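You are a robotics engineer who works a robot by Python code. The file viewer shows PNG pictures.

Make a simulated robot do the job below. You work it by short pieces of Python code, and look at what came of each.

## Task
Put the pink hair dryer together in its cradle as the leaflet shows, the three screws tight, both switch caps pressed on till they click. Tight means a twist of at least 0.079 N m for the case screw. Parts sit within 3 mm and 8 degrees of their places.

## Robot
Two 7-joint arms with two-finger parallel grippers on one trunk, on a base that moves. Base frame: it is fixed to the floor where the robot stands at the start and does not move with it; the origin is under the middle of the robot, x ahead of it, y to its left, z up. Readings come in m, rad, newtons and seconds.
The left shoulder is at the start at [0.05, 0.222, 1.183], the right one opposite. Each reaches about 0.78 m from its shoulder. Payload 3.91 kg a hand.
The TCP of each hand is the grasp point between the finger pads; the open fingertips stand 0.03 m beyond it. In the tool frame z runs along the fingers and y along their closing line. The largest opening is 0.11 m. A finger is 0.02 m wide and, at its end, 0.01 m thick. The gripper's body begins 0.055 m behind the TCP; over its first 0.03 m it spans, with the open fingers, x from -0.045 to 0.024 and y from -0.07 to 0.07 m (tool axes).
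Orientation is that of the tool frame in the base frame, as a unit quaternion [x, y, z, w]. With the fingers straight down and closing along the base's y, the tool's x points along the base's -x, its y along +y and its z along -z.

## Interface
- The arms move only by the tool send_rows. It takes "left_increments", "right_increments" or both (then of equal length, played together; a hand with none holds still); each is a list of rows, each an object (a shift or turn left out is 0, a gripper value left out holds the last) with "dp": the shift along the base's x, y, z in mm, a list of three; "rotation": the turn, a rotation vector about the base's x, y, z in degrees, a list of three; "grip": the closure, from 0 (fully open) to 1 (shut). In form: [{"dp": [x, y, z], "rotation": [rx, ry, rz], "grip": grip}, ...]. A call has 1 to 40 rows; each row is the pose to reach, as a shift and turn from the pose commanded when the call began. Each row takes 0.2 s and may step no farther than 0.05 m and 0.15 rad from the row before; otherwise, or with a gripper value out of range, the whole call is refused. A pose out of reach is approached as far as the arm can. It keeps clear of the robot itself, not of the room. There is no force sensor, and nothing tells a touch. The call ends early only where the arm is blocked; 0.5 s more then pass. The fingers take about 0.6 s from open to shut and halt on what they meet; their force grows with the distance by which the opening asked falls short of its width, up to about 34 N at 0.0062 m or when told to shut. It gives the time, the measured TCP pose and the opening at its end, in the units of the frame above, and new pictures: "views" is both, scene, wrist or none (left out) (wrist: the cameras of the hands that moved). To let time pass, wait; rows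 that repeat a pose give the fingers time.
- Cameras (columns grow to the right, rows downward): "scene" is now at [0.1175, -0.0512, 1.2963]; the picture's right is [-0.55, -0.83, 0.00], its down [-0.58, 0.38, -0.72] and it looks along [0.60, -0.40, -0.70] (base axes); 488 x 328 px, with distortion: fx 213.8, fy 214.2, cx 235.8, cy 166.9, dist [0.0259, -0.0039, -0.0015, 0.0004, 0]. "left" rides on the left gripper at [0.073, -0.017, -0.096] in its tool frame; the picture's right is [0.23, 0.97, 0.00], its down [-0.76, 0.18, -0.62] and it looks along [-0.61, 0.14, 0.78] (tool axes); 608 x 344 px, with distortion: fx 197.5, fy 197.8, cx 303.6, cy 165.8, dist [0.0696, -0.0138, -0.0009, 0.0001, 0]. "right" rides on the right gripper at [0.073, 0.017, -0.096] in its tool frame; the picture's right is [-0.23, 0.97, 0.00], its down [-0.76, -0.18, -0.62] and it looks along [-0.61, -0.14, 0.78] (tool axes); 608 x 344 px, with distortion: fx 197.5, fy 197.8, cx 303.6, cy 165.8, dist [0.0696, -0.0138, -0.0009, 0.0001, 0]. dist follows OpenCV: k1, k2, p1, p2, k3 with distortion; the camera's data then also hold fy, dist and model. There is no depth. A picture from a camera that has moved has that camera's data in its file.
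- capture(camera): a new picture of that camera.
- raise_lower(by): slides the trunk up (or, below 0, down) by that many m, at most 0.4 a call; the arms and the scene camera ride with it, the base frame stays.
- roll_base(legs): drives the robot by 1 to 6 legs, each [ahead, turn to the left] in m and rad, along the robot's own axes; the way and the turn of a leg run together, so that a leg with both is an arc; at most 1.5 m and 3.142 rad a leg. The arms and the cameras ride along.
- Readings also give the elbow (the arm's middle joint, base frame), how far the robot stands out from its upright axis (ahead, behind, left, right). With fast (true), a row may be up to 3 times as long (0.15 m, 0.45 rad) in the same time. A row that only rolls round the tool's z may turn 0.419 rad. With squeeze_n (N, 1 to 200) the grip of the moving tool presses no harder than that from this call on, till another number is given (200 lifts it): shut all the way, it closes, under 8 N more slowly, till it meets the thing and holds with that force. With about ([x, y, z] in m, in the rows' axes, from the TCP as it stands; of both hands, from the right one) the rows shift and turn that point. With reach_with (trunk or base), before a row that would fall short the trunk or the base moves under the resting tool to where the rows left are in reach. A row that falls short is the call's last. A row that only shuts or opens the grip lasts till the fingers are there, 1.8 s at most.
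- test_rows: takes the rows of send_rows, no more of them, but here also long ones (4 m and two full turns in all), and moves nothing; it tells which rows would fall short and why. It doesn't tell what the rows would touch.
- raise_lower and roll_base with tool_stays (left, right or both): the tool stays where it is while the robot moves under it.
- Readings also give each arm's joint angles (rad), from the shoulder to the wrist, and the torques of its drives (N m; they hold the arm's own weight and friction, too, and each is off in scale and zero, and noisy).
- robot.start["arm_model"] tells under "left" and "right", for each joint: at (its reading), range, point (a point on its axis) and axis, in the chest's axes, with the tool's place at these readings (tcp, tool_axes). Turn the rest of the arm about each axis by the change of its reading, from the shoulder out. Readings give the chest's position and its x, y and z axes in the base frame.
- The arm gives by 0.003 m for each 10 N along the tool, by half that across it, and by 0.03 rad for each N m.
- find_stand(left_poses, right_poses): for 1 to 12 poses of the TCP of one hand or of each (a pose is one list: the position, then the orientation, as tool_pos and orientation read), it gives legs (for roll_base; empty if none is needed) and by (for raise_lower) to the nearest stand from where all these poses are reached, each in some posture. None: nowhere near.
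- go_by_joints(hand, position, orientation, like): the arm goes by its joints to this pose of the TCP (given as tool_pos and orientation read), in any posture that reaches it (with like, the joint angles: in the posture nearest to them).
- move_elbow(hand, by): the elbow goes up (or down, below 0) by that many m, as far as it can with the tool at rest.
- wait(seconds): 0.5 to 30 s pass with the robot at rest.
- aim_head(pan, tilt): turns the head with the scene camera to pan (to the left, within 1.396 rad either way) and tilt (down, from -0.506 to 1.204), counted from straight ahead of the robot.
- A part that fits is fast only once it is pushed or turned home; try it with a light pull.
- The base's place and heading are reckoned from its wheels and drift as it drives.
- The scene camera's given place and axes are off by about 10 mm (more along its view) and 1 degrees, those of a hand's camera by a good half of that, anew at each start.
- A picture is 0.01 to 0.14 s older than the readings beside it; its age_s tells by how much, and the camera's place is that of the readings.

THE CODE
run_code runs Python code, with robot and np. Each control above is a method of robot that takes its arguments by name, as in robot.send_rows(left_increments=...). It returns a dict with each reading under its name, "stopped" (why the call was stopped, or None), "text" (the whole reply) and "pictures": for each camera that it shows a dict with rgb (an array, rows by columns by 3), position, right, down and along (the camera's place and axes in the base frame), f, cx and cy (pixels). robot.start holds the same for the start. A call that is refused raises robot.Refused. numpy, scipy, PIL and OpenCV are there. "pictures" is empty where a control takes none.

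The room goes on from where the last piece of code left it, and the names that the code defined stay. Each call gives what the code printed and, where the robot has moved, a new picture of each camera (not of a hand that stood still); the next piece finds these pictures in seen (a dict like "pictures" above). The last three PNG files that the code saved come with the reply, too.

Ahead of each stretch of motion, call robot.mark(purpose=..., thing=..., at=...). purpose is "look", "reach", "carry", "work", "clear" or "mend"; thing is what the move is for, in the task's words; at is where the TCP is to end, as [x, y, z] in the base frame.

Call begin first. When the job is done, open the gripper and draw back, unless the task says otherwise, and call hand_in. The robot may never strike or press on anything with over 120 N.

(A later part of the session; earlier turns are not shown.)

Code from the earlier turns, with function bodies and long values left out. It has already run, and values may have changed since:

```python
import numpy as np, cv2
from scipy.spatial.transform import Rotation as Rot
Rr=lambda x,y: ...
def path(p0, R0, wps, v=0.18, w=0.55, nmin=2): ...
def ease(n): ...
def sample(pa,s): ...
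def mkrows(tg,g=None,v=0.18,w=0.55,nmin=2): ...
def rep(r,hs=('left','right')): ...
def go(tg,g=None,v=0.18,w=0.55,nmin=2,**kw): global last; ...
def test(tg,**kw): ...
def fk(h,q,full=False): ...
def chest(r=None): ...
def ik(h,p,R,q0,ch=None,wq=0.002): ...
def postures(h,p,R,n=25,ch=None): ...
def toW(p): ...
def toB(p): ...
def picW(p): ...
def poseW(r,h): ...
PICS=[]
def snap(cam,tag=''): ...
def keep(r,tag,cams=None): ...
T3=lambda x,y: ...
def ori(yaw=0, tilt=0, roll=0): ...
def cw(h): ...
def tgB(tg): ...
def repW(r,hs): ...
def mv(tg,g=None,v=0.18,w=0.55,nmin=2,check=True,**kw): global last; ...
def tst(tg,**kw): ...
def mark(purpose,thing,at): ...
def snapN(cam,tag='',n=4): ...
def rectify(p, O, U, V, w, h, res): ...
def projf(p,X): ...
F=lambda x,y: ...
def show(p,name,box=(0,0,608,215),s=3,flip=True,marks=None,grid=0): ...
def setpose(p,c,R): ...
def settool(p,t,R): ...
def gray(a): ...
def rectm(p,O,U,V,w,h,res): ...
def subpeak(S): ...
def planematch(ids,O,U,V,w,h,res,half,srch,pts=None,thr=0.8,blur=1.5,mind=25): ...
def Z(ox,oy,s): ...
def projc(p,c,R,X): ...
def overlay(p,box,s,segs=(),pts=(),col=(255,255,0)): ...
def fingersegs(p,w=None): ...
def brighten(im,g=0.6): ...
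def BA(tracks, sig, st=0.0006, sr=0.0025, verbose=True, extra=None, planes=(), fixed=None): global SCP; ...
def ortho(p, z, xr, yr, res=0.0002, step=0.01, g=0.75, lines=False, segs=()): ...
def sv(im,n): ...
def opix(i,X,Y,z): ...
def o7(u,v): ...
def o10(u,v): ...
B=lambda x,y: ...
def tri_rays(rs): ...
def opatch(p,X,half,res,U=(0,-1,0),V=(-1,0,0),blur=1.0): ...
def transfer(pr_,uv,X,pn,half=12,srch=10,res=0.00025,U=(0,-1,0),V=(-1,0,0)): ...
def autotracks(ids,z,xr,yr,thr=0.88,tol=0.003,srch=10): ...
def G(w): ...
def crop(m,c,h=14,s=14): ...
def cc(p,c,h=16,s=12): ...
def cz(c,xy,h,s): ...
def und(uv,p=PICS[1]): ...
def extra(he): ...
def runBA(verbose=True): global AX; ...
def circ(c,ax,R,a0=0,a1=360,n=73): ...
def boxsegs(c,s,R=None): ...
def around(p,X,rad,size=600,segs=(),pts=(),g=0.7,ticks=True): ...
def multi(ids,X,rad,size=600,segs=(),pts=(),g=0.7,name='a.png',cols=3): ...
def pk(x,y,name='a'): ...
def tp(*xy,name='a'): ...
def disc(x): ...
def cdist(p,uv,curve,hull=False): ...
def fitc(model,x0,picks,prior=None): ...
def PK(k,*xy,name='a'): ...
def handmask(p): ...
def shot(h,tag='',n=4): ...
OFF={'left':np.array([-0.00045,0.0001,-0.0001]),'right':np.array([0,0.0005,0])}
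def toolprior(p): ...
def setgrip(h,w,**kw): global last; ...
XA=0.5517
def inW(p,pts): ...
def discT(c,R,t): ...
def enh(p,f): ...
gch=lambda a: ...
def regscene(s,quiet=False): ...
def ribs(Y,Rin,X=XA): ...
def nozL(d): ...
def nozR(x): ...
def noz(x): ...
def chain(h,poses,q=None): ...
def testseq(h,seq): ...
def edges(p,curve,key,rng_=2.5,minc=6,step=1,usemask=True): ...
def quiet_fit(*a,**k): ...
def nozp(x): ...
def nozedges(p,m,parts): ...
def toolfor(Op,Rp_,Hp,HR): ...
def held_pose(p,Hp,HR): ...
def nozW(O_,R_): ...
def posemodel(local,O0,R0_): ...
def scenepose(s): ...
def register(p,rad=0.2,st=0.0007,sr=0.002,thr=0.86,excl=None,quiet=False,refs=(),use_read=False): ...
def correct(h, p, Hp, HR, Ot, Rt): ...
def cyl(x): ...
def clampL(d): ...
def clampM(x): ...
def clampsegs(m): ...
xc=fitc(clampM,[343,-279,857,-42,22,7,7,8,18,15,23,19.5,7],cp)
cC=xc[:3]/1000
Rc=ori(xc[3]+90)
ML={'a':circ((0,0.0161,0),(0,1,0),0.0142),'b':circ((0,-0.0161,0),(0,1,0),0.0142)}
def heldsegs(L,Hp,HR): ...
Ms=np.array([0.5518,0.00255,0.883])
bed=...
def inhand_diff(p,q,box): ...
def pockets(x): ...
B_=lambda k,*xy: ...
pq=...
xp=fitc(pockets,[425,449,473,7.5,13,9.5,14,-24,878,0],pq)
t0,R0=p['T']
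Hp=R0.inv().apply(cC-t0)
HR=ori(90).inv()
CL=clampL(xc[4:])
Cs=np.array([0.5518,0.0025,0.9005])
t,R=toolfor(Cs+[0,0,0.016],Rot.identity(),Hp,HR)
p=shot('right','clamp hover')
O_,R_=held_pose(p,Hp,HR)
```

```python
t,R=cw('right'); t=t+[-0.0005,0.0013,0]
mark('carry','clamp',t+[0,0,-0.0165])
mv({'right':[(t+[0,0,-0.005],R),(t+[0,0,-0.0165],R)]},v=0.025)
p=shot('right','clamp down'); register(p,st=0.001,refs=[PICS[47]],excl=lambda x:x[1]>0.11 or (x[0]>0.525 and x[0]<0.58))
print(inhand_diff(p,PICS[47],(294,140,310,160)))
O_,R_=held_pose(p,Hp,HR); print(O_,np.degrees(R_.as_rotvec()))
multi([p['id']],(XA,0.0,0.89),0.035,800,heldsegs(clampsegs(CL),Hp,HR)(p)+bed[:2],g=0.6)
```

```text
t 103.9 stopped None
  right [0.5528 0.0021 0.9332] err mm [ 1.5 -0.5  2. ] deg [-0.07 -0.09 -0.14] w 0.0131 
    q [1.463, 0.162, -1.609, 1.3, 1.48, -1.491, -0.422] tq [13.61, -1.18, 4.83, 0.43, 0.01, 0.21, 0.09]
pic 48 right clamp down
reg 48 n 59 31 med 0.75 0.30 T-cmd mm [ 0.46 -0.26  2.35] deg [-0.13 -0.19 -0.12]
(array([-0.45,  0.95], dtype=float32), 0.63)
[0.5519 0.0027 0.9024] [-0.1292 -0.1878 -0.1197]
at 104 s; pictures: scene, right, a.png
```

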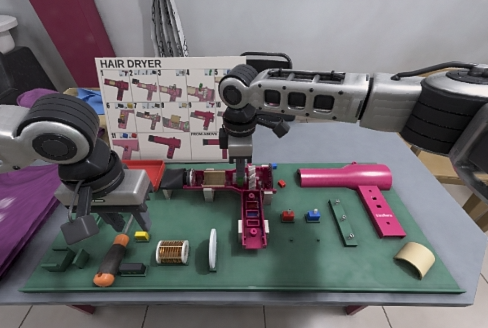

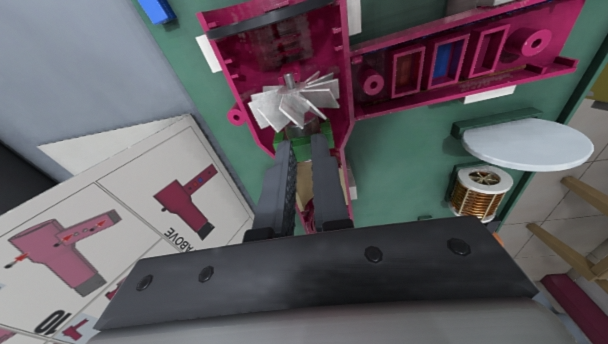

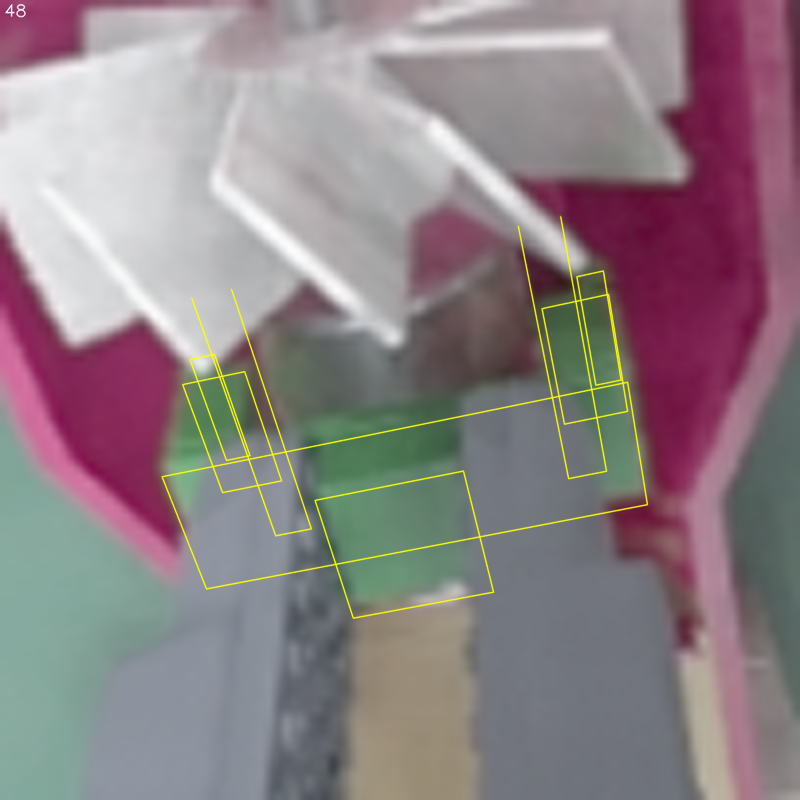

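```python
t,R=cw('right')
mark('clear','clamp',t+[0,0,0.045])
setgrip('right',0.024)
mv({'right':[(t+[0,0,0.045],R)]},v=0.1,g={'right':G(0.036)})
p=shot('right','clamp released'); register(p,refs=[PICS[47]],excl=lambda x:x[1]>0.11 or (x[0]>0.525 and x[0]<0.58))
multi([p['id']],(XA,0.0,0.89),0.035,700,clampsegs({k:v+Cs for k,v in CL.items()}),g=0.7)
multi([28,27,8,10,2,41],(0.46,-0.14,0.855),0.055,650,g=0.8,name='b.png')
```

```text
t 104.4 stopped None
  right [0.5519 0.0031 0.9303] err mm [ 0.6  0.5 -0.9] deg [-0.24 -0.1  -0.14] w 0.0237 
    q [1.459, 0.161, -1.611, 1.299, 1.477, -1.487, -0.422] tq [15.36, -1.11, 5.72, 0.16, -0.08, 0.01, 0.07]
t 105.6 stopped None
  right [0.5507 0.0037 0.9768] err mm [-0.6  1.1  0.6] deg [-0.06 -0.25 -0.14] w 0.036 
    q [1.552, 0.169, -1.583, 1.323, 1.553, -1.552, -0.412] tq [15.68, -0.02, 5.89, -0.23, 0.0, -0.09, -0.03]
pic 49 right clamp released
reg 49 n 57 45 med 0.56 0.31 T-cmd mm [0.07 0.57 0.69] deg [-0.1  -0.18 -0.09]
at 106 s; pictures: scene, right, a.png, b.png
```

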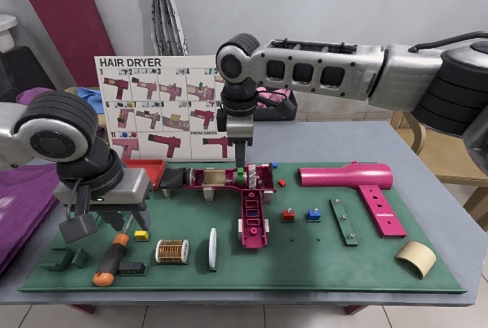

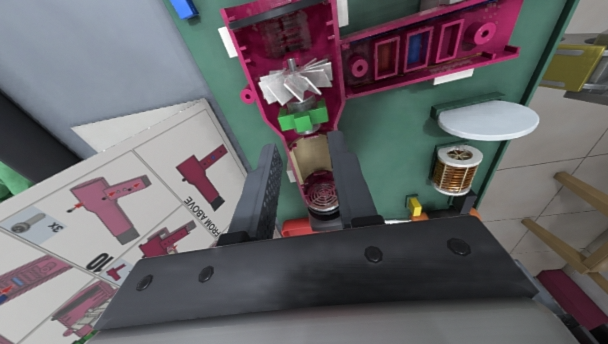

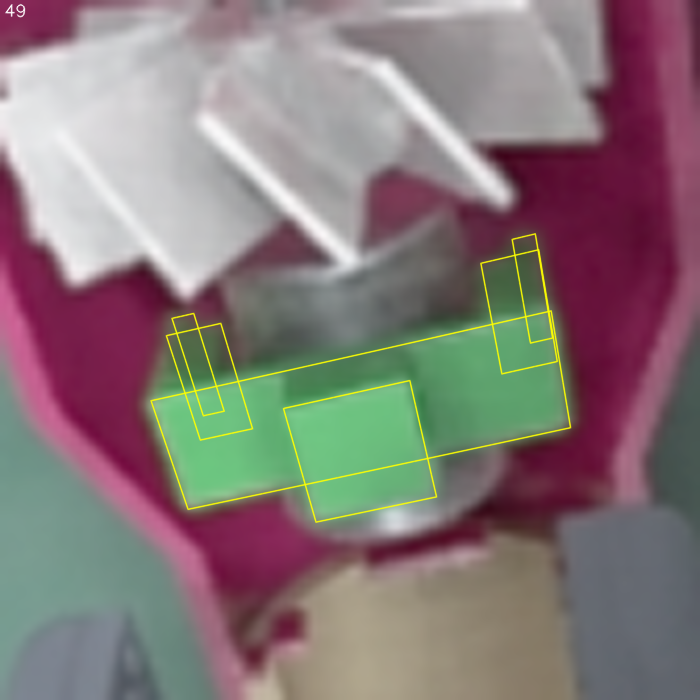

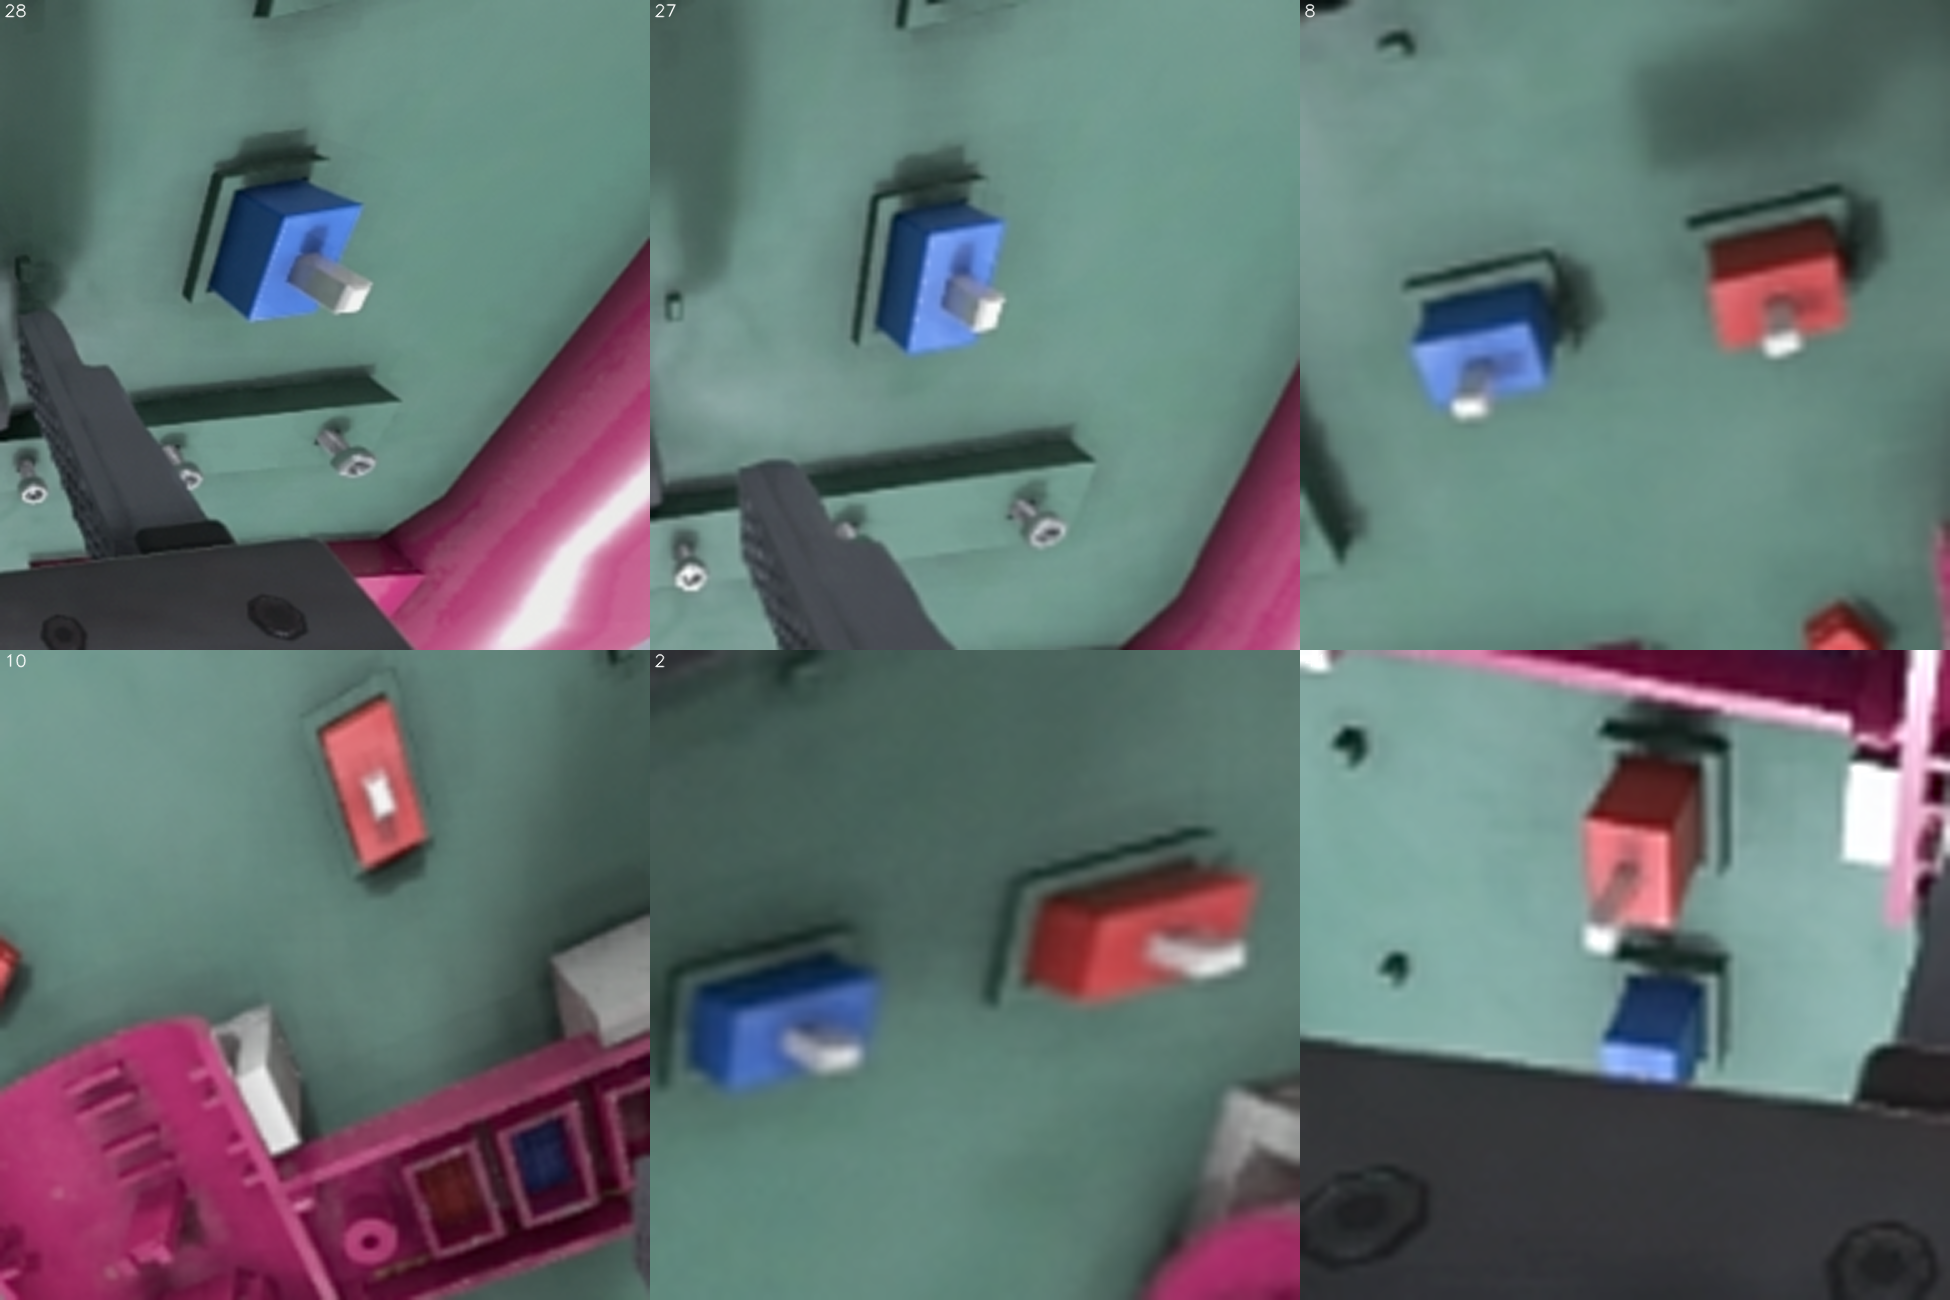

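```python
def sws(x):
    m={}
    for n,(X,Y) in dict(b=x[0:2],r=x[2:4]).items():
        for a,sa in(('p',1),('m',-1)):
            for b,sb in(('p',1),('m',-1)):
                m[n+a+b]=np.array([X+sa*x[5],Y+sb*x[6],x[4]])/1000; m[n+'s'+a+b]=np.array([X+sa*x[8],Y+sb*x[9],x[7]])/1000
        m[n+'s']=np.array([X,Y,x[7]])/1000
    return m
pq=B_('bmp',(284,216),(928,235),(1535,319),(1603,1043))+B_('bpp',(362,203),(1004,219),(1550,387),(1678,1050))+B_('bmm',(251,321),(909,353),(1411,346))+B_('bpm',(984,341))+B_('bs',(353,294),(989,314),(1470,406))\
 +B_('bsmp',(350,278))+B_('bspp',(371,279))+B_('bspm',(358,310))+B_('bsmm',(335,313))\
 +B_('rmm',(1711,283),(390,700))+B_('rmp',(1840,254),(428,840),(1585,818))+B_('rpp',(1845,325),(362,871),(1670,825))+B_('rpm',(1721,351),(318,736),(1672,928))+B_('rs',(1781,343),(379,796),(1600,938))
xs=fitc(sws,[461,-169.6,461,-110,856,6.5,11.5,873,2,3],pq)
print('holder top',end=' '); tp((222,178),(880,200),name='b')
multi([41,12,49,17],(0.473,-0.024,0.873),0.02,450,g=0.7,cols=4)
```

```text
fit [ 461.59 -170.1   461.62 -110.14  856.86    7.15   11.97  872.16    1.82    3.31] sd [0.13 0.1  0.1  0.11 0.19 0.08 0.07 0.18 0.08 0.09] 
 res px [ 0.4 -0.2  0.3 -0.5 -1.3  0.6 -0.2 -0.3  1.2 -0.3  0.7 -0.2 -0.2 -0.1 -0.1  0.  -1.1 -0.5 -0.5  0.1 -0.2  0.3 -1.9  0.2 -0.1  0.9 -0.  -0.6 -0.1
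  0.3 -0.1  1.5  0.3 -0.2 -0.8  0.1  0.   0.  -0.4  0.1 -0.3  0.1 -0.9  0.3 -0.6 -1.  -0.1 -0.1  0.1 -0.1  0.2 -0.9  0.1  0.8  0.5 -0.2  0.8  0.4
  0.3 -0.3  0.1  0.   0.3  0.4  0.1 -0.7]
holder top [ 451.8 -155.4  835.9] [[0.1, -0.1], [-0.0, 0.1]]
at 106 s; pictures: a.png
```

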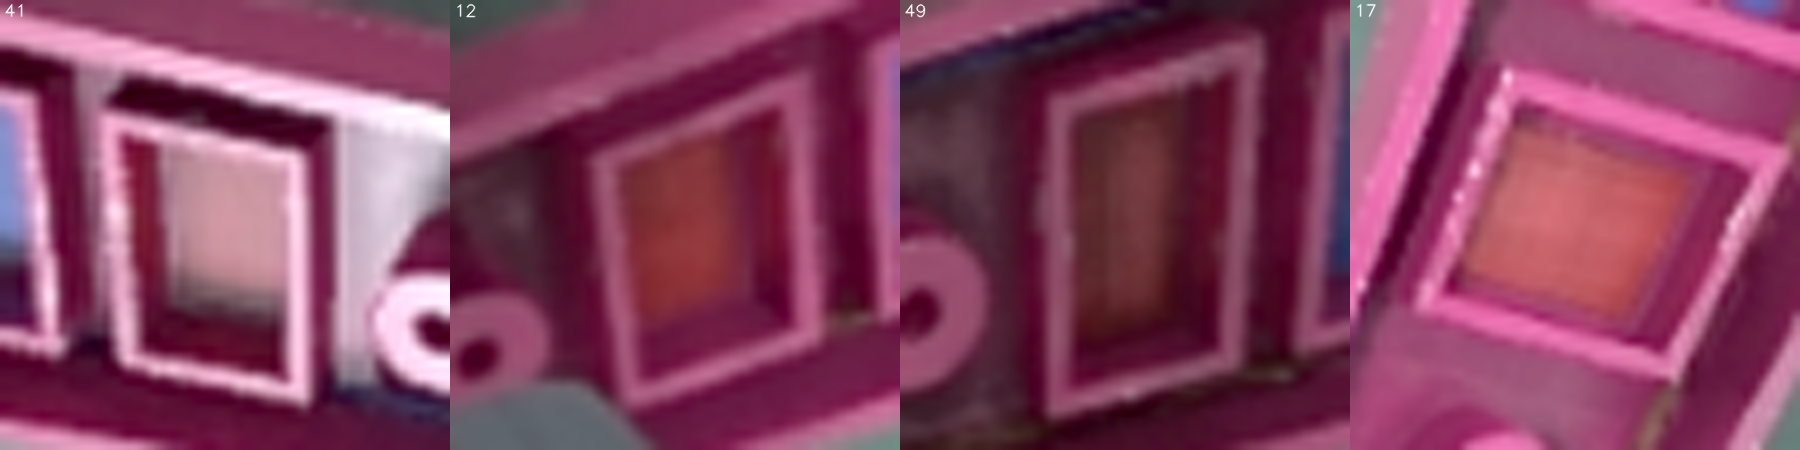

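```python
tp((735,290),(1170,308),(1695,180))
cR=np.array([xs[2],xs[3],xs[4]])/1000; cB=np.array([xs[0],xs[1],xs[4]])/1000
def swL(): return boxsegs((0,0,-0.012),(0.014,0.024,0.024))+boxsegs((0,0,0.0076),(0.0038,0.0064,0.0153))[1:2]
tr_=cR+[0,-0.0005,0.0235]
mark('reach','red switch',tr_)
mv({'right':[((0.50,-0.07,0.985),ori(40)),(tr_+[0,0,0.06],ori(0)),(tr_,ori(0),0.07)]},w=0.7)
p=shot('right','at red switch'); register(p,excl=lambda x:x[0]>0.525 and x[0]<0.58)
multi([p['id']],cR,0.03,700,[np.array(s)+cR for s in swL()]+fingersegs(p),g=0.85)
```

```text
[467.5 -13.8 870.2] [[0.2, -0.3], [0.1, 0.6], [-0.6, 0.4]]
t 109.5 stopped None
  right [ 0.4616 -0.11    0.8813] err mm [-0.   0.6  0.9] deg [-0.11 -0.01  0.13] w 0.036 
    q [1.349, 0.616, -1.681, 1.883, 1.323, -1.405, 1.3] tq [12.55, -0.26, 5.8, 1.01, -0.05, 0.09, 0.03]
pic 50 right at red switch
reg 50 n 24 0 med 0.59 0.00 T-cmd mm [-0.27  0.69 -0.62] deg [-0.17  0.   -0.42]
at 110 s; pictures: scene, right, a.png
```

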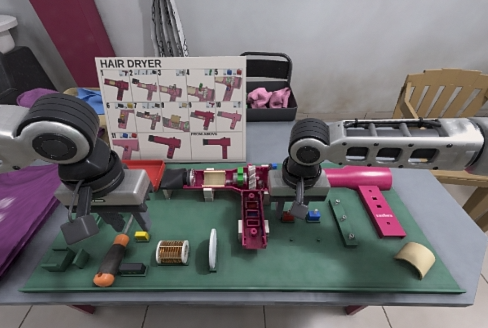

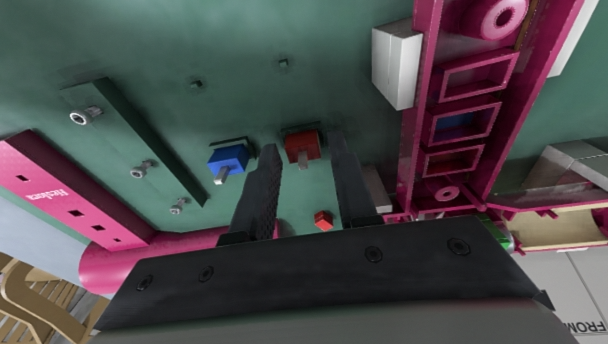

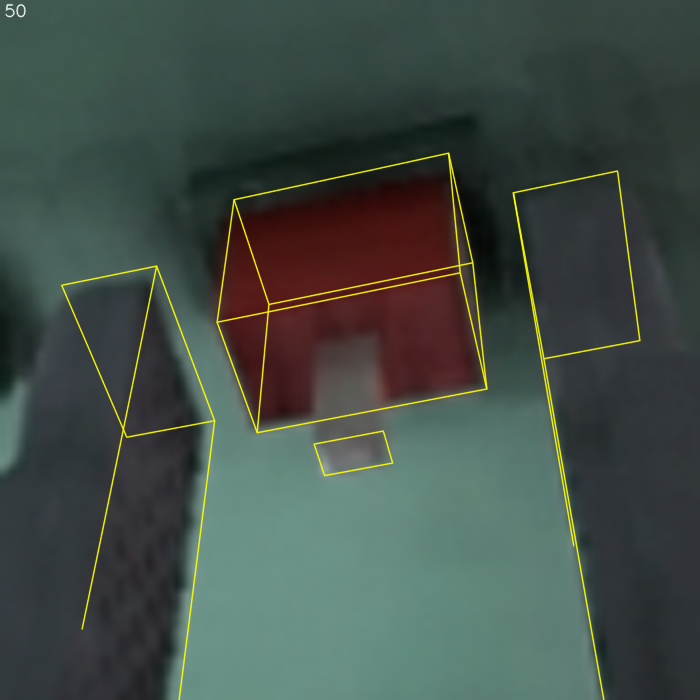

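```python
settool(p,*toolprior(p))
setgrip('right',None,squeeze_n=20)
t0,R0=p['T']; Hp=R0.inv().apply(cR-t0); Hp[1]=0; HR=ori(0).inv(); print(Hp)
pkR=np.array([xp[2],xp[7],894])/1000; pkB=np.array([xp[1],xp[7],894])/1000
t,R=toolfor(pkR+[0,0,0.013],Rot.identity(),Hp,HR); t=t-OFF['right']
mark('carry','red switch',t)
mv({'right':[(tr_+[0,0,0.03],ori(0),0.1),(tr_+[0.003,0.01,0.068],ori(0)),(t+[0,-0.01,0.02],ori(0)),(t,ori(0),0.06)]},v=0.15)
p=shot('right','red hover'); exb=lambda x:x[0]>0.525 and x[0]<0.58 and x[1]<0.14
register(p,excl=exb); pl=shot('left','watch red'); register(pl,excl=exb,rad=0.3)
O_,R_=held_pose(p,Hp,HR); print(O_,np.degrees(R_.as_rotvec()))
def pksegs():
    m=pockets(xp); return [[m[n+c] for c in('pp','pm','mm','mp','pp')] for n in'cbr']
multi([p['id'],pl['id']],pkR,0.03,900,heldsegs(swL(),Hp,HR)(p)+pksegs(),g=0.6)
```

```text
t 110.6 stopped None
  right [ 0.4617 -0.1099  0.8813] err mm [0.1 0.7 0.9] deg [-0.11 -0.01  0.13] w 0.0231 
    q [1.347, 0.616, -1.681, 1.883, 1.323, -1.405, 1.3] tq [12.38, -0.18, 5.85, 0.92, 0.0, 0.04, 0.04]
[0.     0.     0.0238]
t 112.8 stopped None
  right [ 0.4718 -0.0247  0.9312] err mm [-1.   0.1  0.4] deg [-0.11 -0.01  0.13] w 0.0229 
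    q [1.438, 0.344, -1.611, 1.733, 1.435, -1.51, 1.398] tq [13.88, -0.21, 6.28, 0.74, -0.03, -0.01, 0.04]
pic 51 right red hover
reg 51 n 36 6 med 0.63 0.09 T-cmd mm [-0.12  0.69  0.06] deg [-0.04  0.13 -0.01]
pic 52 left watch red
reg 52 n 21 0 med 0.73 0.00 T-cmd mm [-0.01 -0.34 -0.34] deg [-0.08 -0.36  0.01]
[ 0.4727 -0.0241  0.9071] [-0.041   0.127  -0.0106]
at 113 s; pictures: scene, right, a.png
```

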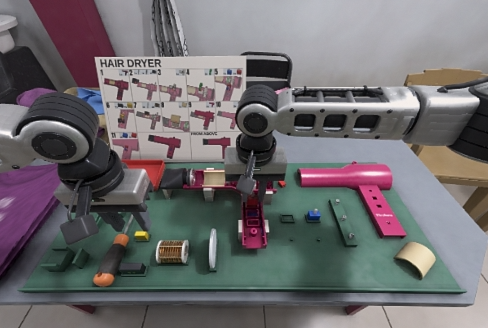

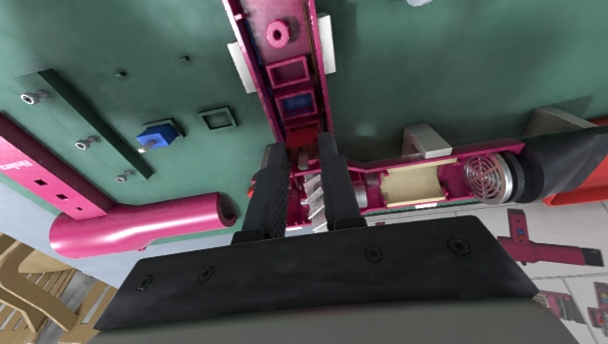

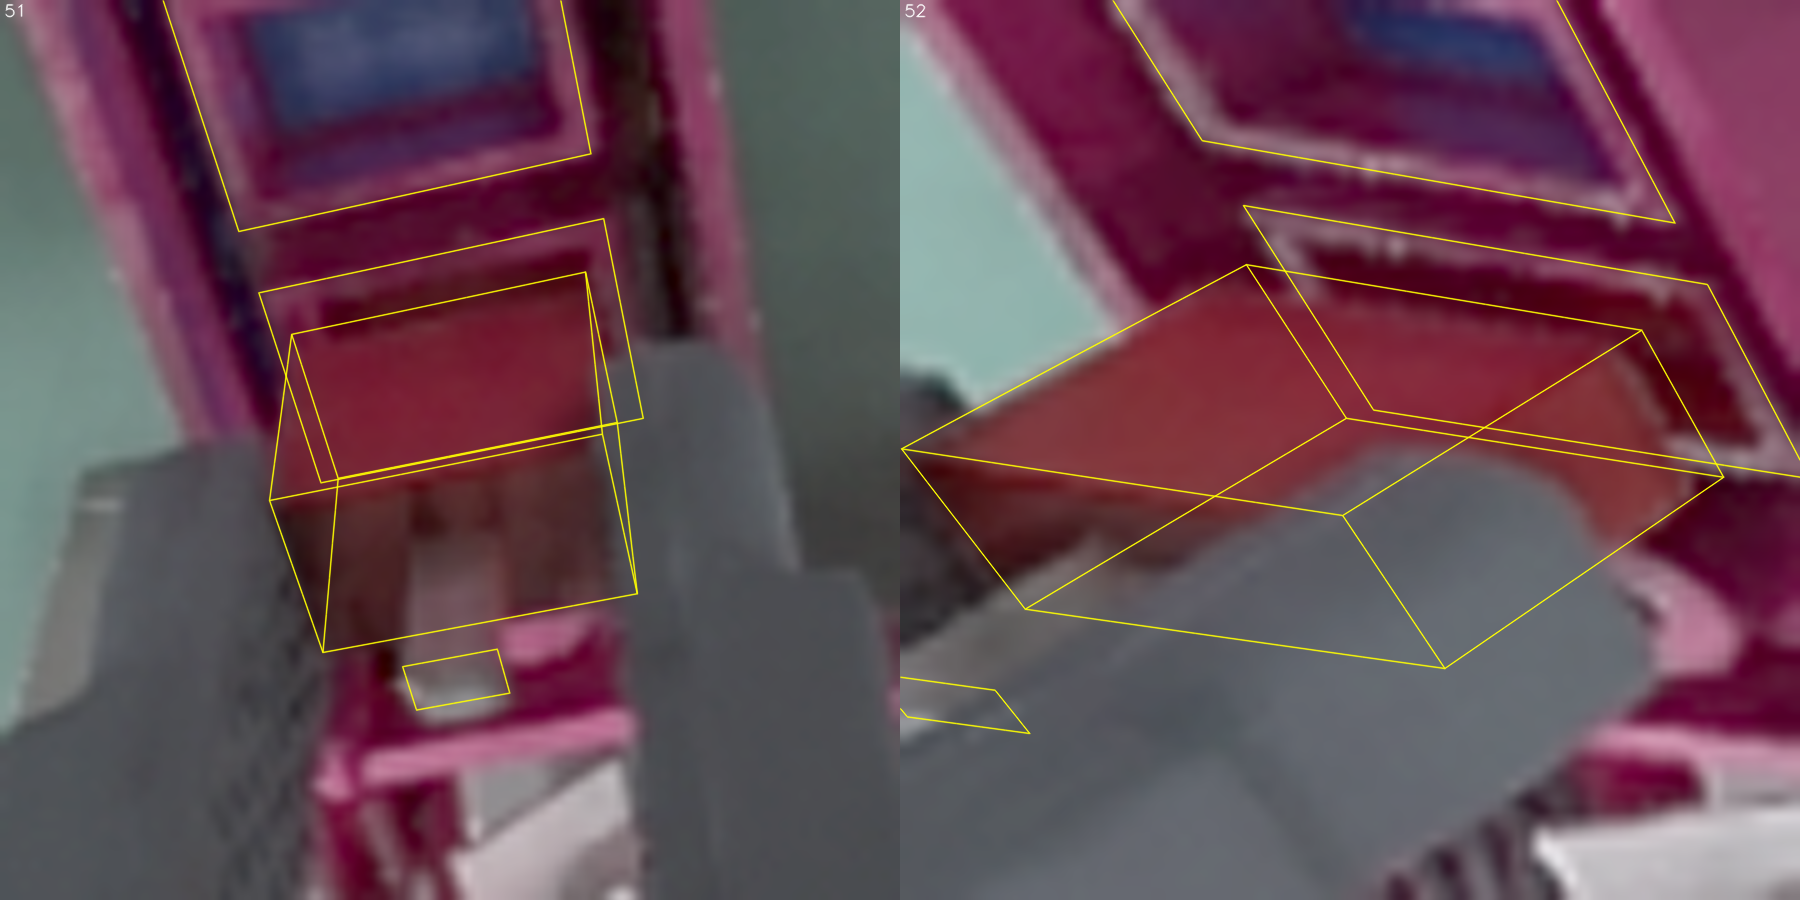

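```python
def boxpose(O0,hx,hy):
    def m(x):
        R=Rot.from_euler('y',x[4],degrees=True); o=O0+np.array(x[:3])/1000; d={}
        for a,sa in(('p',1),('m',-1)):
            for b,sb in(('p',1),('m',-1)):
                d['t'+a+b]=o+R.apply([sa*hx,sb*hy,0]); d['b'+a+b]=o+R.apply([sa*hx,sb*hy,-x[3]/1000])
        d['s']=o+R.apply([0,0,0.0153]); return d
    return m
bm=boxpose(O_,0.007,0.012)
x=fitc(bm,[0,0,0,23,0],PK('bmm',(297,348),(1232,283))+PK('bmp',(585,287),(1608,347))+PK('tmm',(275,512),(935,458))+PK('bpp',(1692,480))+PK('s',(460,695)),prior=[2,0.5,2,2,1])
m=bm(x); print(np.mean([m['b'+k] for k in('pp','pm','mm','mp')],0),pkR)
```

```text
fit [ 1.55 -0.13 -1.46 21.1   3.32] sd [0.21 0.14 0.33 0.4  0.7 ] 
 res px [-0.7  0.2 -0.7 -0.1  0.1  0.1  0.9 -0.  -0.  -0.2 -0.4 -0.   1.5  0.6  0.2 -0.1]
[ 0.473  -0.0242  0.8845] [ 0.4729 -0.0243  0.894 ]
at 113 s; pictures: none, as the robot has not moved
```

```python
t,R=cw('right'); t=t+[-0.0002,-0.0001,0]
mark('carry','red switch',t+[0,0,-0.0143])
mv({'right':[(t+[0,0,-0.0085],R)]},v=0.02)
p=shot('right','red entering'); d=inhand_diff(p,PICS[51],(292,138,316,170)); print(d)
register(p,st=0.001,refs=[PICS[51]],excl=exb)
if p['T'][0][2]-p['cmd'][0][2]<0.0012:
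    mv({'right':[(t+[0,0,-0.0143],R)]},v=0.02)
    p=shot('right','red down'); print(inhand_diff(p,PICS[51],(292,138,316,170))); register(p,st=0.001,refs=[PICS[51]],excl=exb)
pl=shot('left','watch red'); settool(pl,*PICS[52]['T'])
multi([p['id'],pl['id']],pkR,0.03,700,[np.array(s)+pkR+[0,0,-0.002] for s in swL()]+pksegs(),g=0.6)
```

```text
t 113.9 stopped None
  right [ 0.4712 -0.0245  0.9234] err mm [-1.5  0.4  1.1] deg [-0.11 -0.01  0.13] w 0.0229 
    q [1.422, 0.344, -1.62, 1.728, 1.419, -1.497, 1.395] tq [13.22, -0.79, 6.01, 0.21, -0.08, 0.07, 0.0]
pic 53 right red entering
(array([ 0.45, -0.1 ], dtype=float32), 0.73)
reg 53 n 42 6 med 0.23 0.20 T-cmd mm [0.25 0.67 0.62] deg [-0.08  0.14  0.02]
t 114.7 stopped None
  right [ 0.4724 -0.0248  0.9172] err mm [-0.3  0.1  0.7] deg [0.   0.   0.13] w 0.0229 
    q [1.412, 0.346, -1.625, 1.726, 1.408, -1.489, 1.391] tq [13.1, -0.96, 5.93, 0.01, -0.03, -0.2, 0.12]
pic 54 right red down
(array([-0.63,  0.26], dtype=float32), 0.74)
reg 54 n 31 2 med 0.31 0.21 T-cmd mm [0.1  0.4  0.57] deg [-0.   -0.05 -0.08]
pic 55 left watch red
at 115 s; pictures: scene, right, a.png
```

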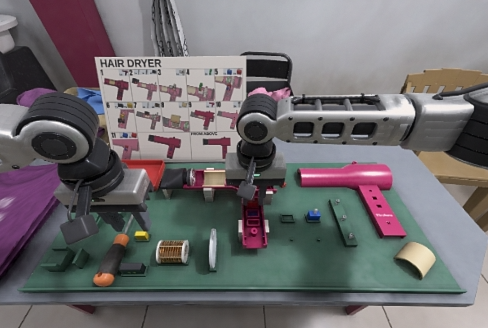

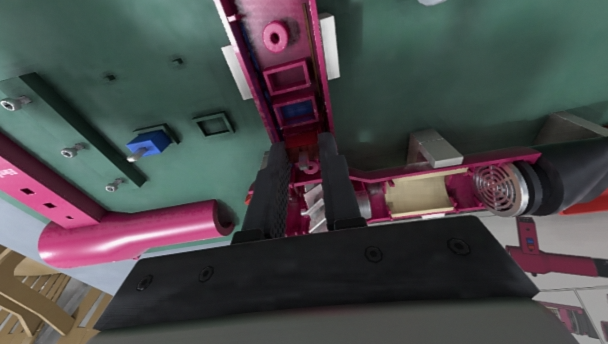

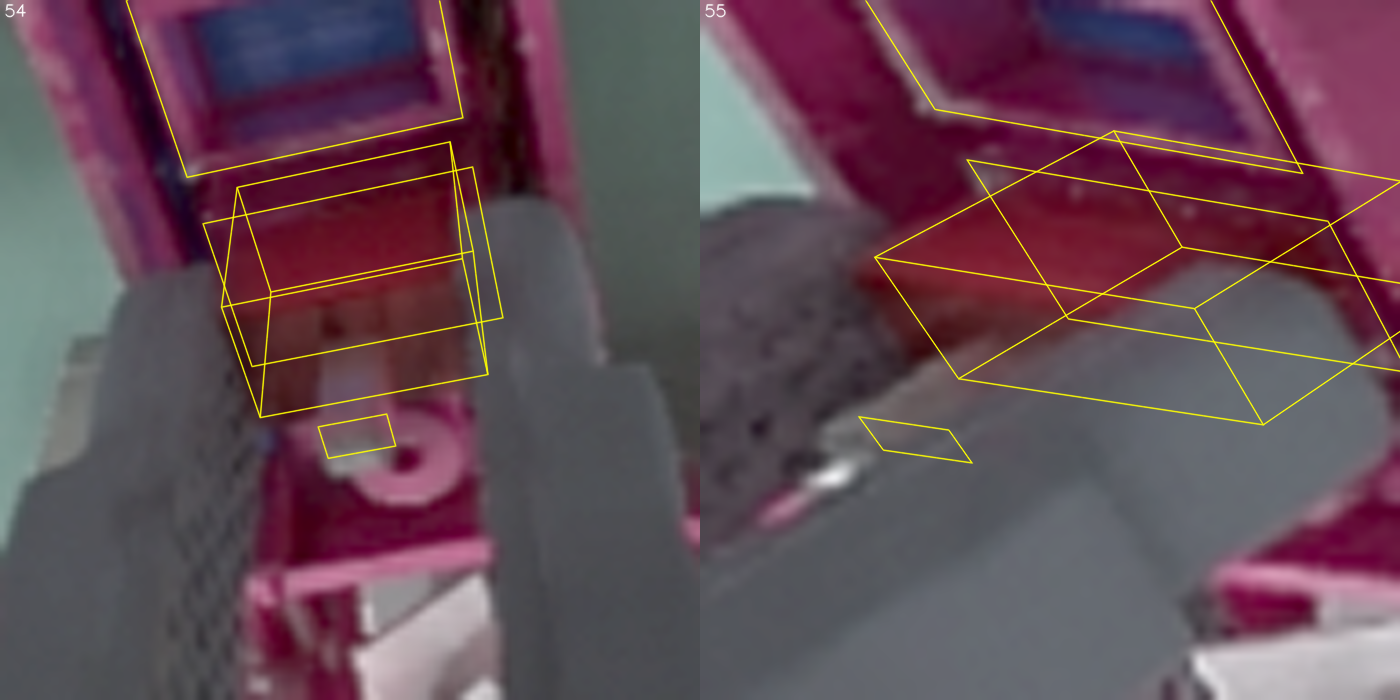

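```python
t,R=cw('right')
mark('clear','red switch',t+[0,0,0.04])
setgrip('right',0.035)
tb_=cB+[0,-0.0005,0.0235]
mark('reach','blue switch',tb_)
mv({'right':[(t+[0,0,0.035],R,0.1),(t+[0,-0.02,0.045],R),(tb_+[0,0.015,0.06],R),(tb_+[0,0,0.04],R),(tb_,R,0.07)]})
p=shot('right','at blue switch'); pl=shot('left','watch red'); settool(pl,*PICS[52]['T'])
setgrip('right',None,squeeze_n=20); p1=shot('right','blue gripped'); settool(p1,*p['T'])
def swL(h=0.022): return boxsegs((0,0,-h/2),(0.014,0.024,h))+boxsegs((0,0,0.0076),(0.0038,0.0064,0.0153))[1:2]
multi([p['id'],p1['id']],cB,0.025,600,[np.array(s)+cB for s in swL()],g=0.7)
multi([pl['id'],p['id']],pkR,0.03,700,[np.array(s)+pkR+[0,0,-0.002] for s in swL()],g=0.6,name='b.png')
```

```text
t 115.3 stopped None
  right [ 0.4724 -0.0248  0.917 ] err mm [-0.3  0.1  0.5] deg [-0.11 -0.01  0.13] w 0.0349 
    q [1.412, 0.344, -1.625, 1.724, 1.408, -1.489, 1.393] tq [13.94, -0.4, 6.25, 0.43, -0.01, 0.0, 0.04]
t 117.9 stopped None
  right [ 0.4606 -0.1692  0.8804] err mm [-1.   1.4  0. ] deg [-0.11 -0.01  0.13] w 0.0349 
    q [1.34, 0.806, -1.669, 1.946, 1.323, -1.389, 1.171] tq [11.22, -0.08, 5.57, 0.79, -0.1, 0.13, 0.09]
pic 56 right at blue switch
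pic 57 left watch red
t 118.7 stopped None
  right [ 0.4607 -0.1691  0.8802] err mm [-0.9  1.5 -0.2] deg [-0.11 -0.01  0.13] w 0.0232 
    q [1.34, 0.805, -1.669, 1.946, 1.323, -1.388, 1.171] tq [11.93, 0.53, 5.76, 1.05, -0.04, -0.04, 0.04]
pic 58 right blue gripped
at 119 s; pictures: scene, right, a.png, b.png
```

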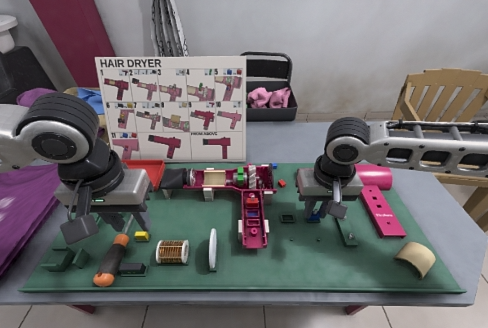

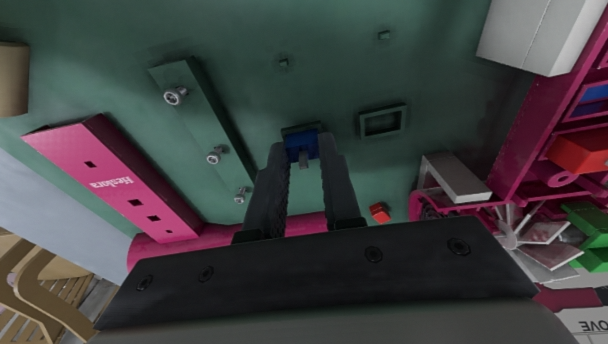

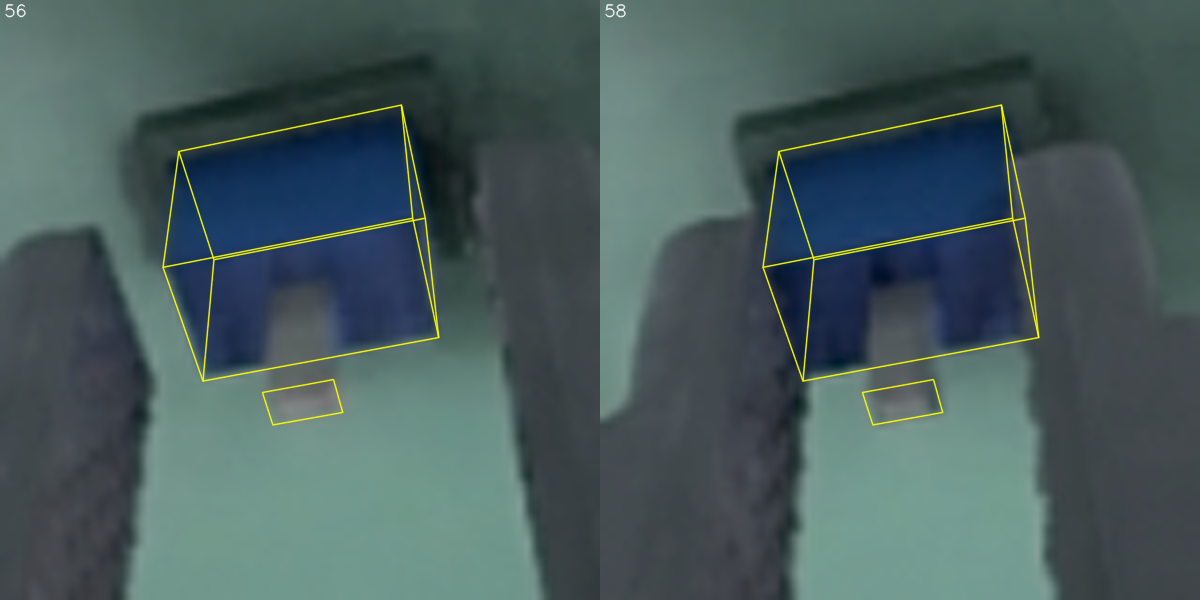

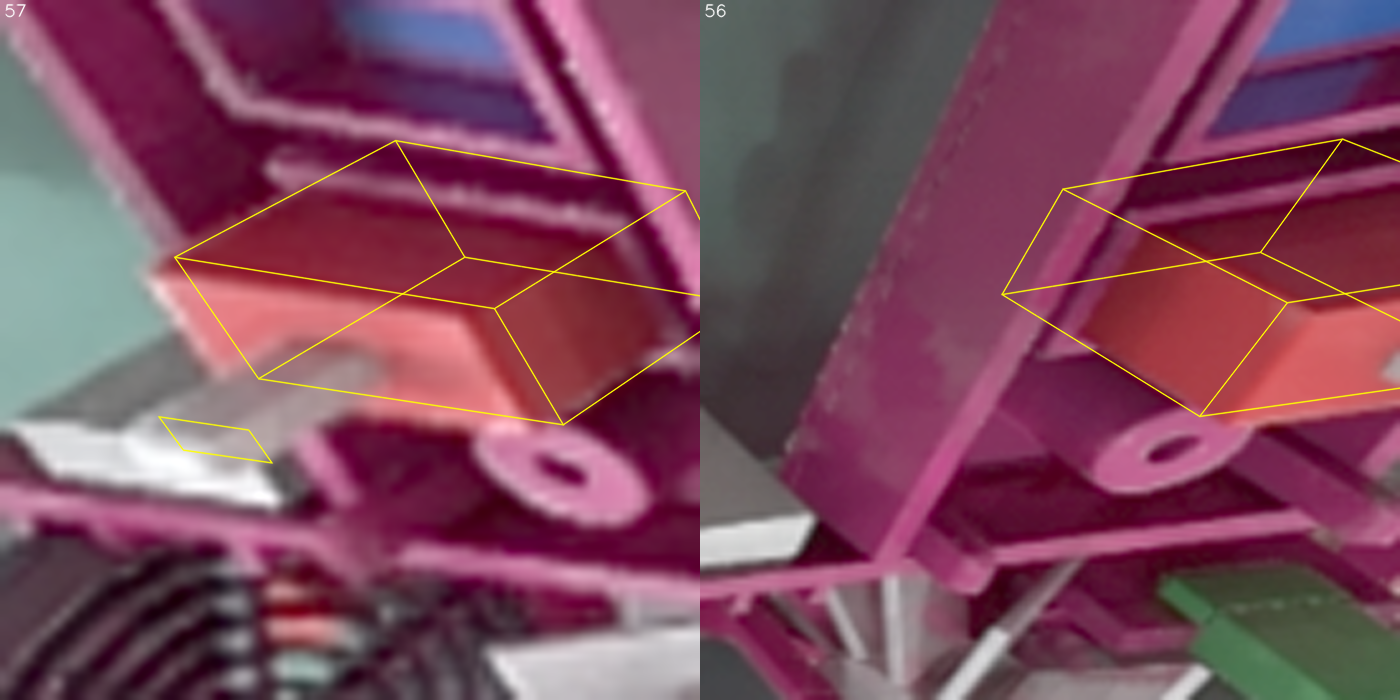

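```python
tp((147,274),(1312,312),name='b')
t0,R0=p['T']; Hp=R0.inv().apply(cB-t0); Hp[1]=0; print(Hp)
t,R=toolfor(pkB+[0,0,0.013],Rot.identity(),Hp,HR); t=t-[0,0.0006,0]
mark('carry','blue switch',t)
mv({'right':[(tb_+[0,0,0.03],ori(0),0.1),(tb_+[-0.003,0.01,0.068],ori(0)),(t+[0,-0.012,0.02],ori(0)),(t,ori(0),0.06)]},v=0.17)
p=shot('right','blue hover'); exb=lambda x:(x[0]>0.525 and x[0]<0.58 and x[1]<0.14) or (0.462<x[0]<0.5 and -0.045<x[1]<-0.003)
register(p,excl=exb,refs=[PICS[51]]); pl=shot('left','watch blue'); settool(pl,*PICS[52]['T'])
O_,R_=held_pose(p,Hp,HR); print(O_,np.degrees(R_.as_rotvec()))
multi([p['id'],pl['id']],pkB,0.03,900,heldsegs(swL(0.023),Hp,HR)(p)+pksegs()[:2],g=0.6)
```

```text
[465.9 -36.3 894.3] [[0.1, -0.4], [0.3, 0.9]]
[-0.0003  0.      0.0235]
t 121.1 stopped None
  right [ 0.4494 -0.024   0.9297] err mm [ 1.   0.8 -0.8] deg [-0.11 -0.01  0.13] w 0.0232 
    q [1.424, 0.361, -1.62, 1.826, 1.414, -1.511, 1.473] tq [13.24, -0.19, 6.04, 0.4, 0.08, 0.05, -0.05]
pic 59 right blue hover
reg 59 n 25 0 med 0.42 0.00 T-cmd mm [ 0.88  0.63 -0.59] deg [-0.13 -0.02 -0.11]
pic 60 left watch blue
[ 0.4496 -0.0243  0.9064] [-0.1317 -0.0225 -0.1086]
at 121 s; pictures: scene, right, a.png
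```

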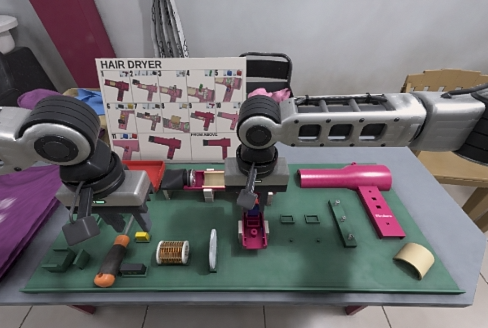

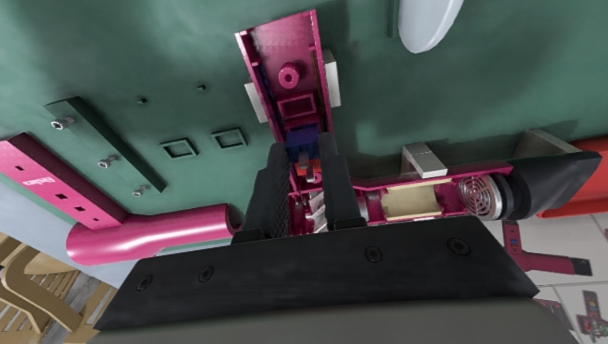

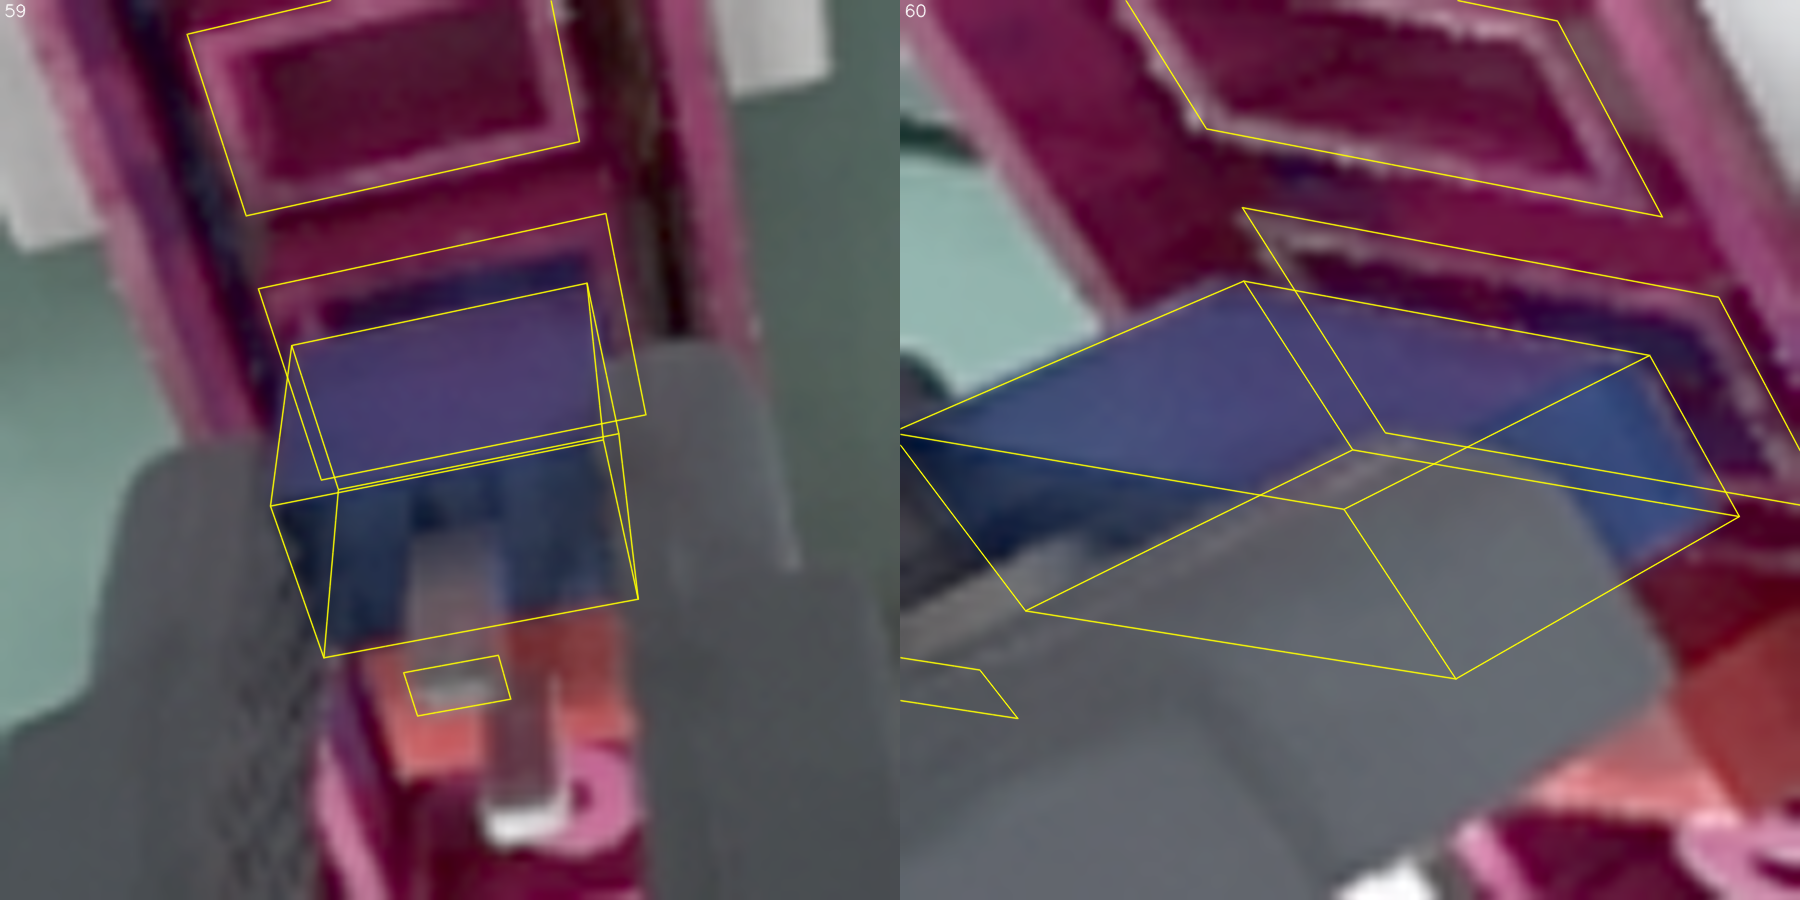

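```python
t,R=cw('right'); t=t+[-0.0005,0,0]
mark('carry','blue switch',t+[0,0,-0.014])
mv({'right':[(t+[0,0,-0.0085],R)]},v=0.02)
p=shot('right','blue entering'); register(p,st=0.001,refs=[PICS[59]],excl=exb)
if p['T'][0][2]-p['cmd'][0][2]<0.0012:
    mv({'right':[(t+[0,0,-0.0143],R)]},v=0.02)
    p=shot('right','blue down'); register(p,st=0.001,refs=[PICS[59]],excl=exb); print(held_pose(p,Hp,HR)[0])
pl=shot('left','watch blue'); settool(pl,*PICS[52]['T'])
multi([p['id'],pl['id']],pkB,0.03,600,[np.array(s)+pkB for s in swL(0.015)],g=0.6)
multi([45,13,22,36,37,1],(0.378,0.222,0.845),0.055,650,g=0.6,name='b.png')
```

```text
t 122.2 stopped None
  right [ 0.4488 -0.0243  0.9212] err mm [ 1.   0.5 -0.8] deg [-0.11 -0.01  0.13] w 0.0232 
    q [1.408, 0.361, -1.63, 1.822, 1.396, -1.499, 1.473] tq [12.69, -1.11, 5.83, 0.44, -0.02, 0.05, 0.07]
pic 61 right blue entering
reg 61 n 33 0 med 0.13 0.00 T-cmd mm [ 0.9   0.64 -0.58] deg [-0.08 -0.01 -0.09]
t 123.1 stopped None
  right [ 0.4488 -0.0227  0.9166] err mm [0.9 2.1 0.4] deg [-0.11 -0.01  0.13] w 0.0232 
    q [1.4, 0.36, -1.634, 1.817, 1.386, -1.492, 1.471] tq [11.85, -1.08, 5.33, 0.15, -0.05, 0.13, 0.01]
pic 62 right blue down
reg 62 n 33 0 med 0.19 0.00 T-cmd mm [0.97 0.68 1.01] deg [-0.03 -0.03 -0.05]
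[ 0.4492 -0.0242  0.8937]
pic 63 left watch blue
at 123 s; pictures: scene, right, a.png, b.png
```

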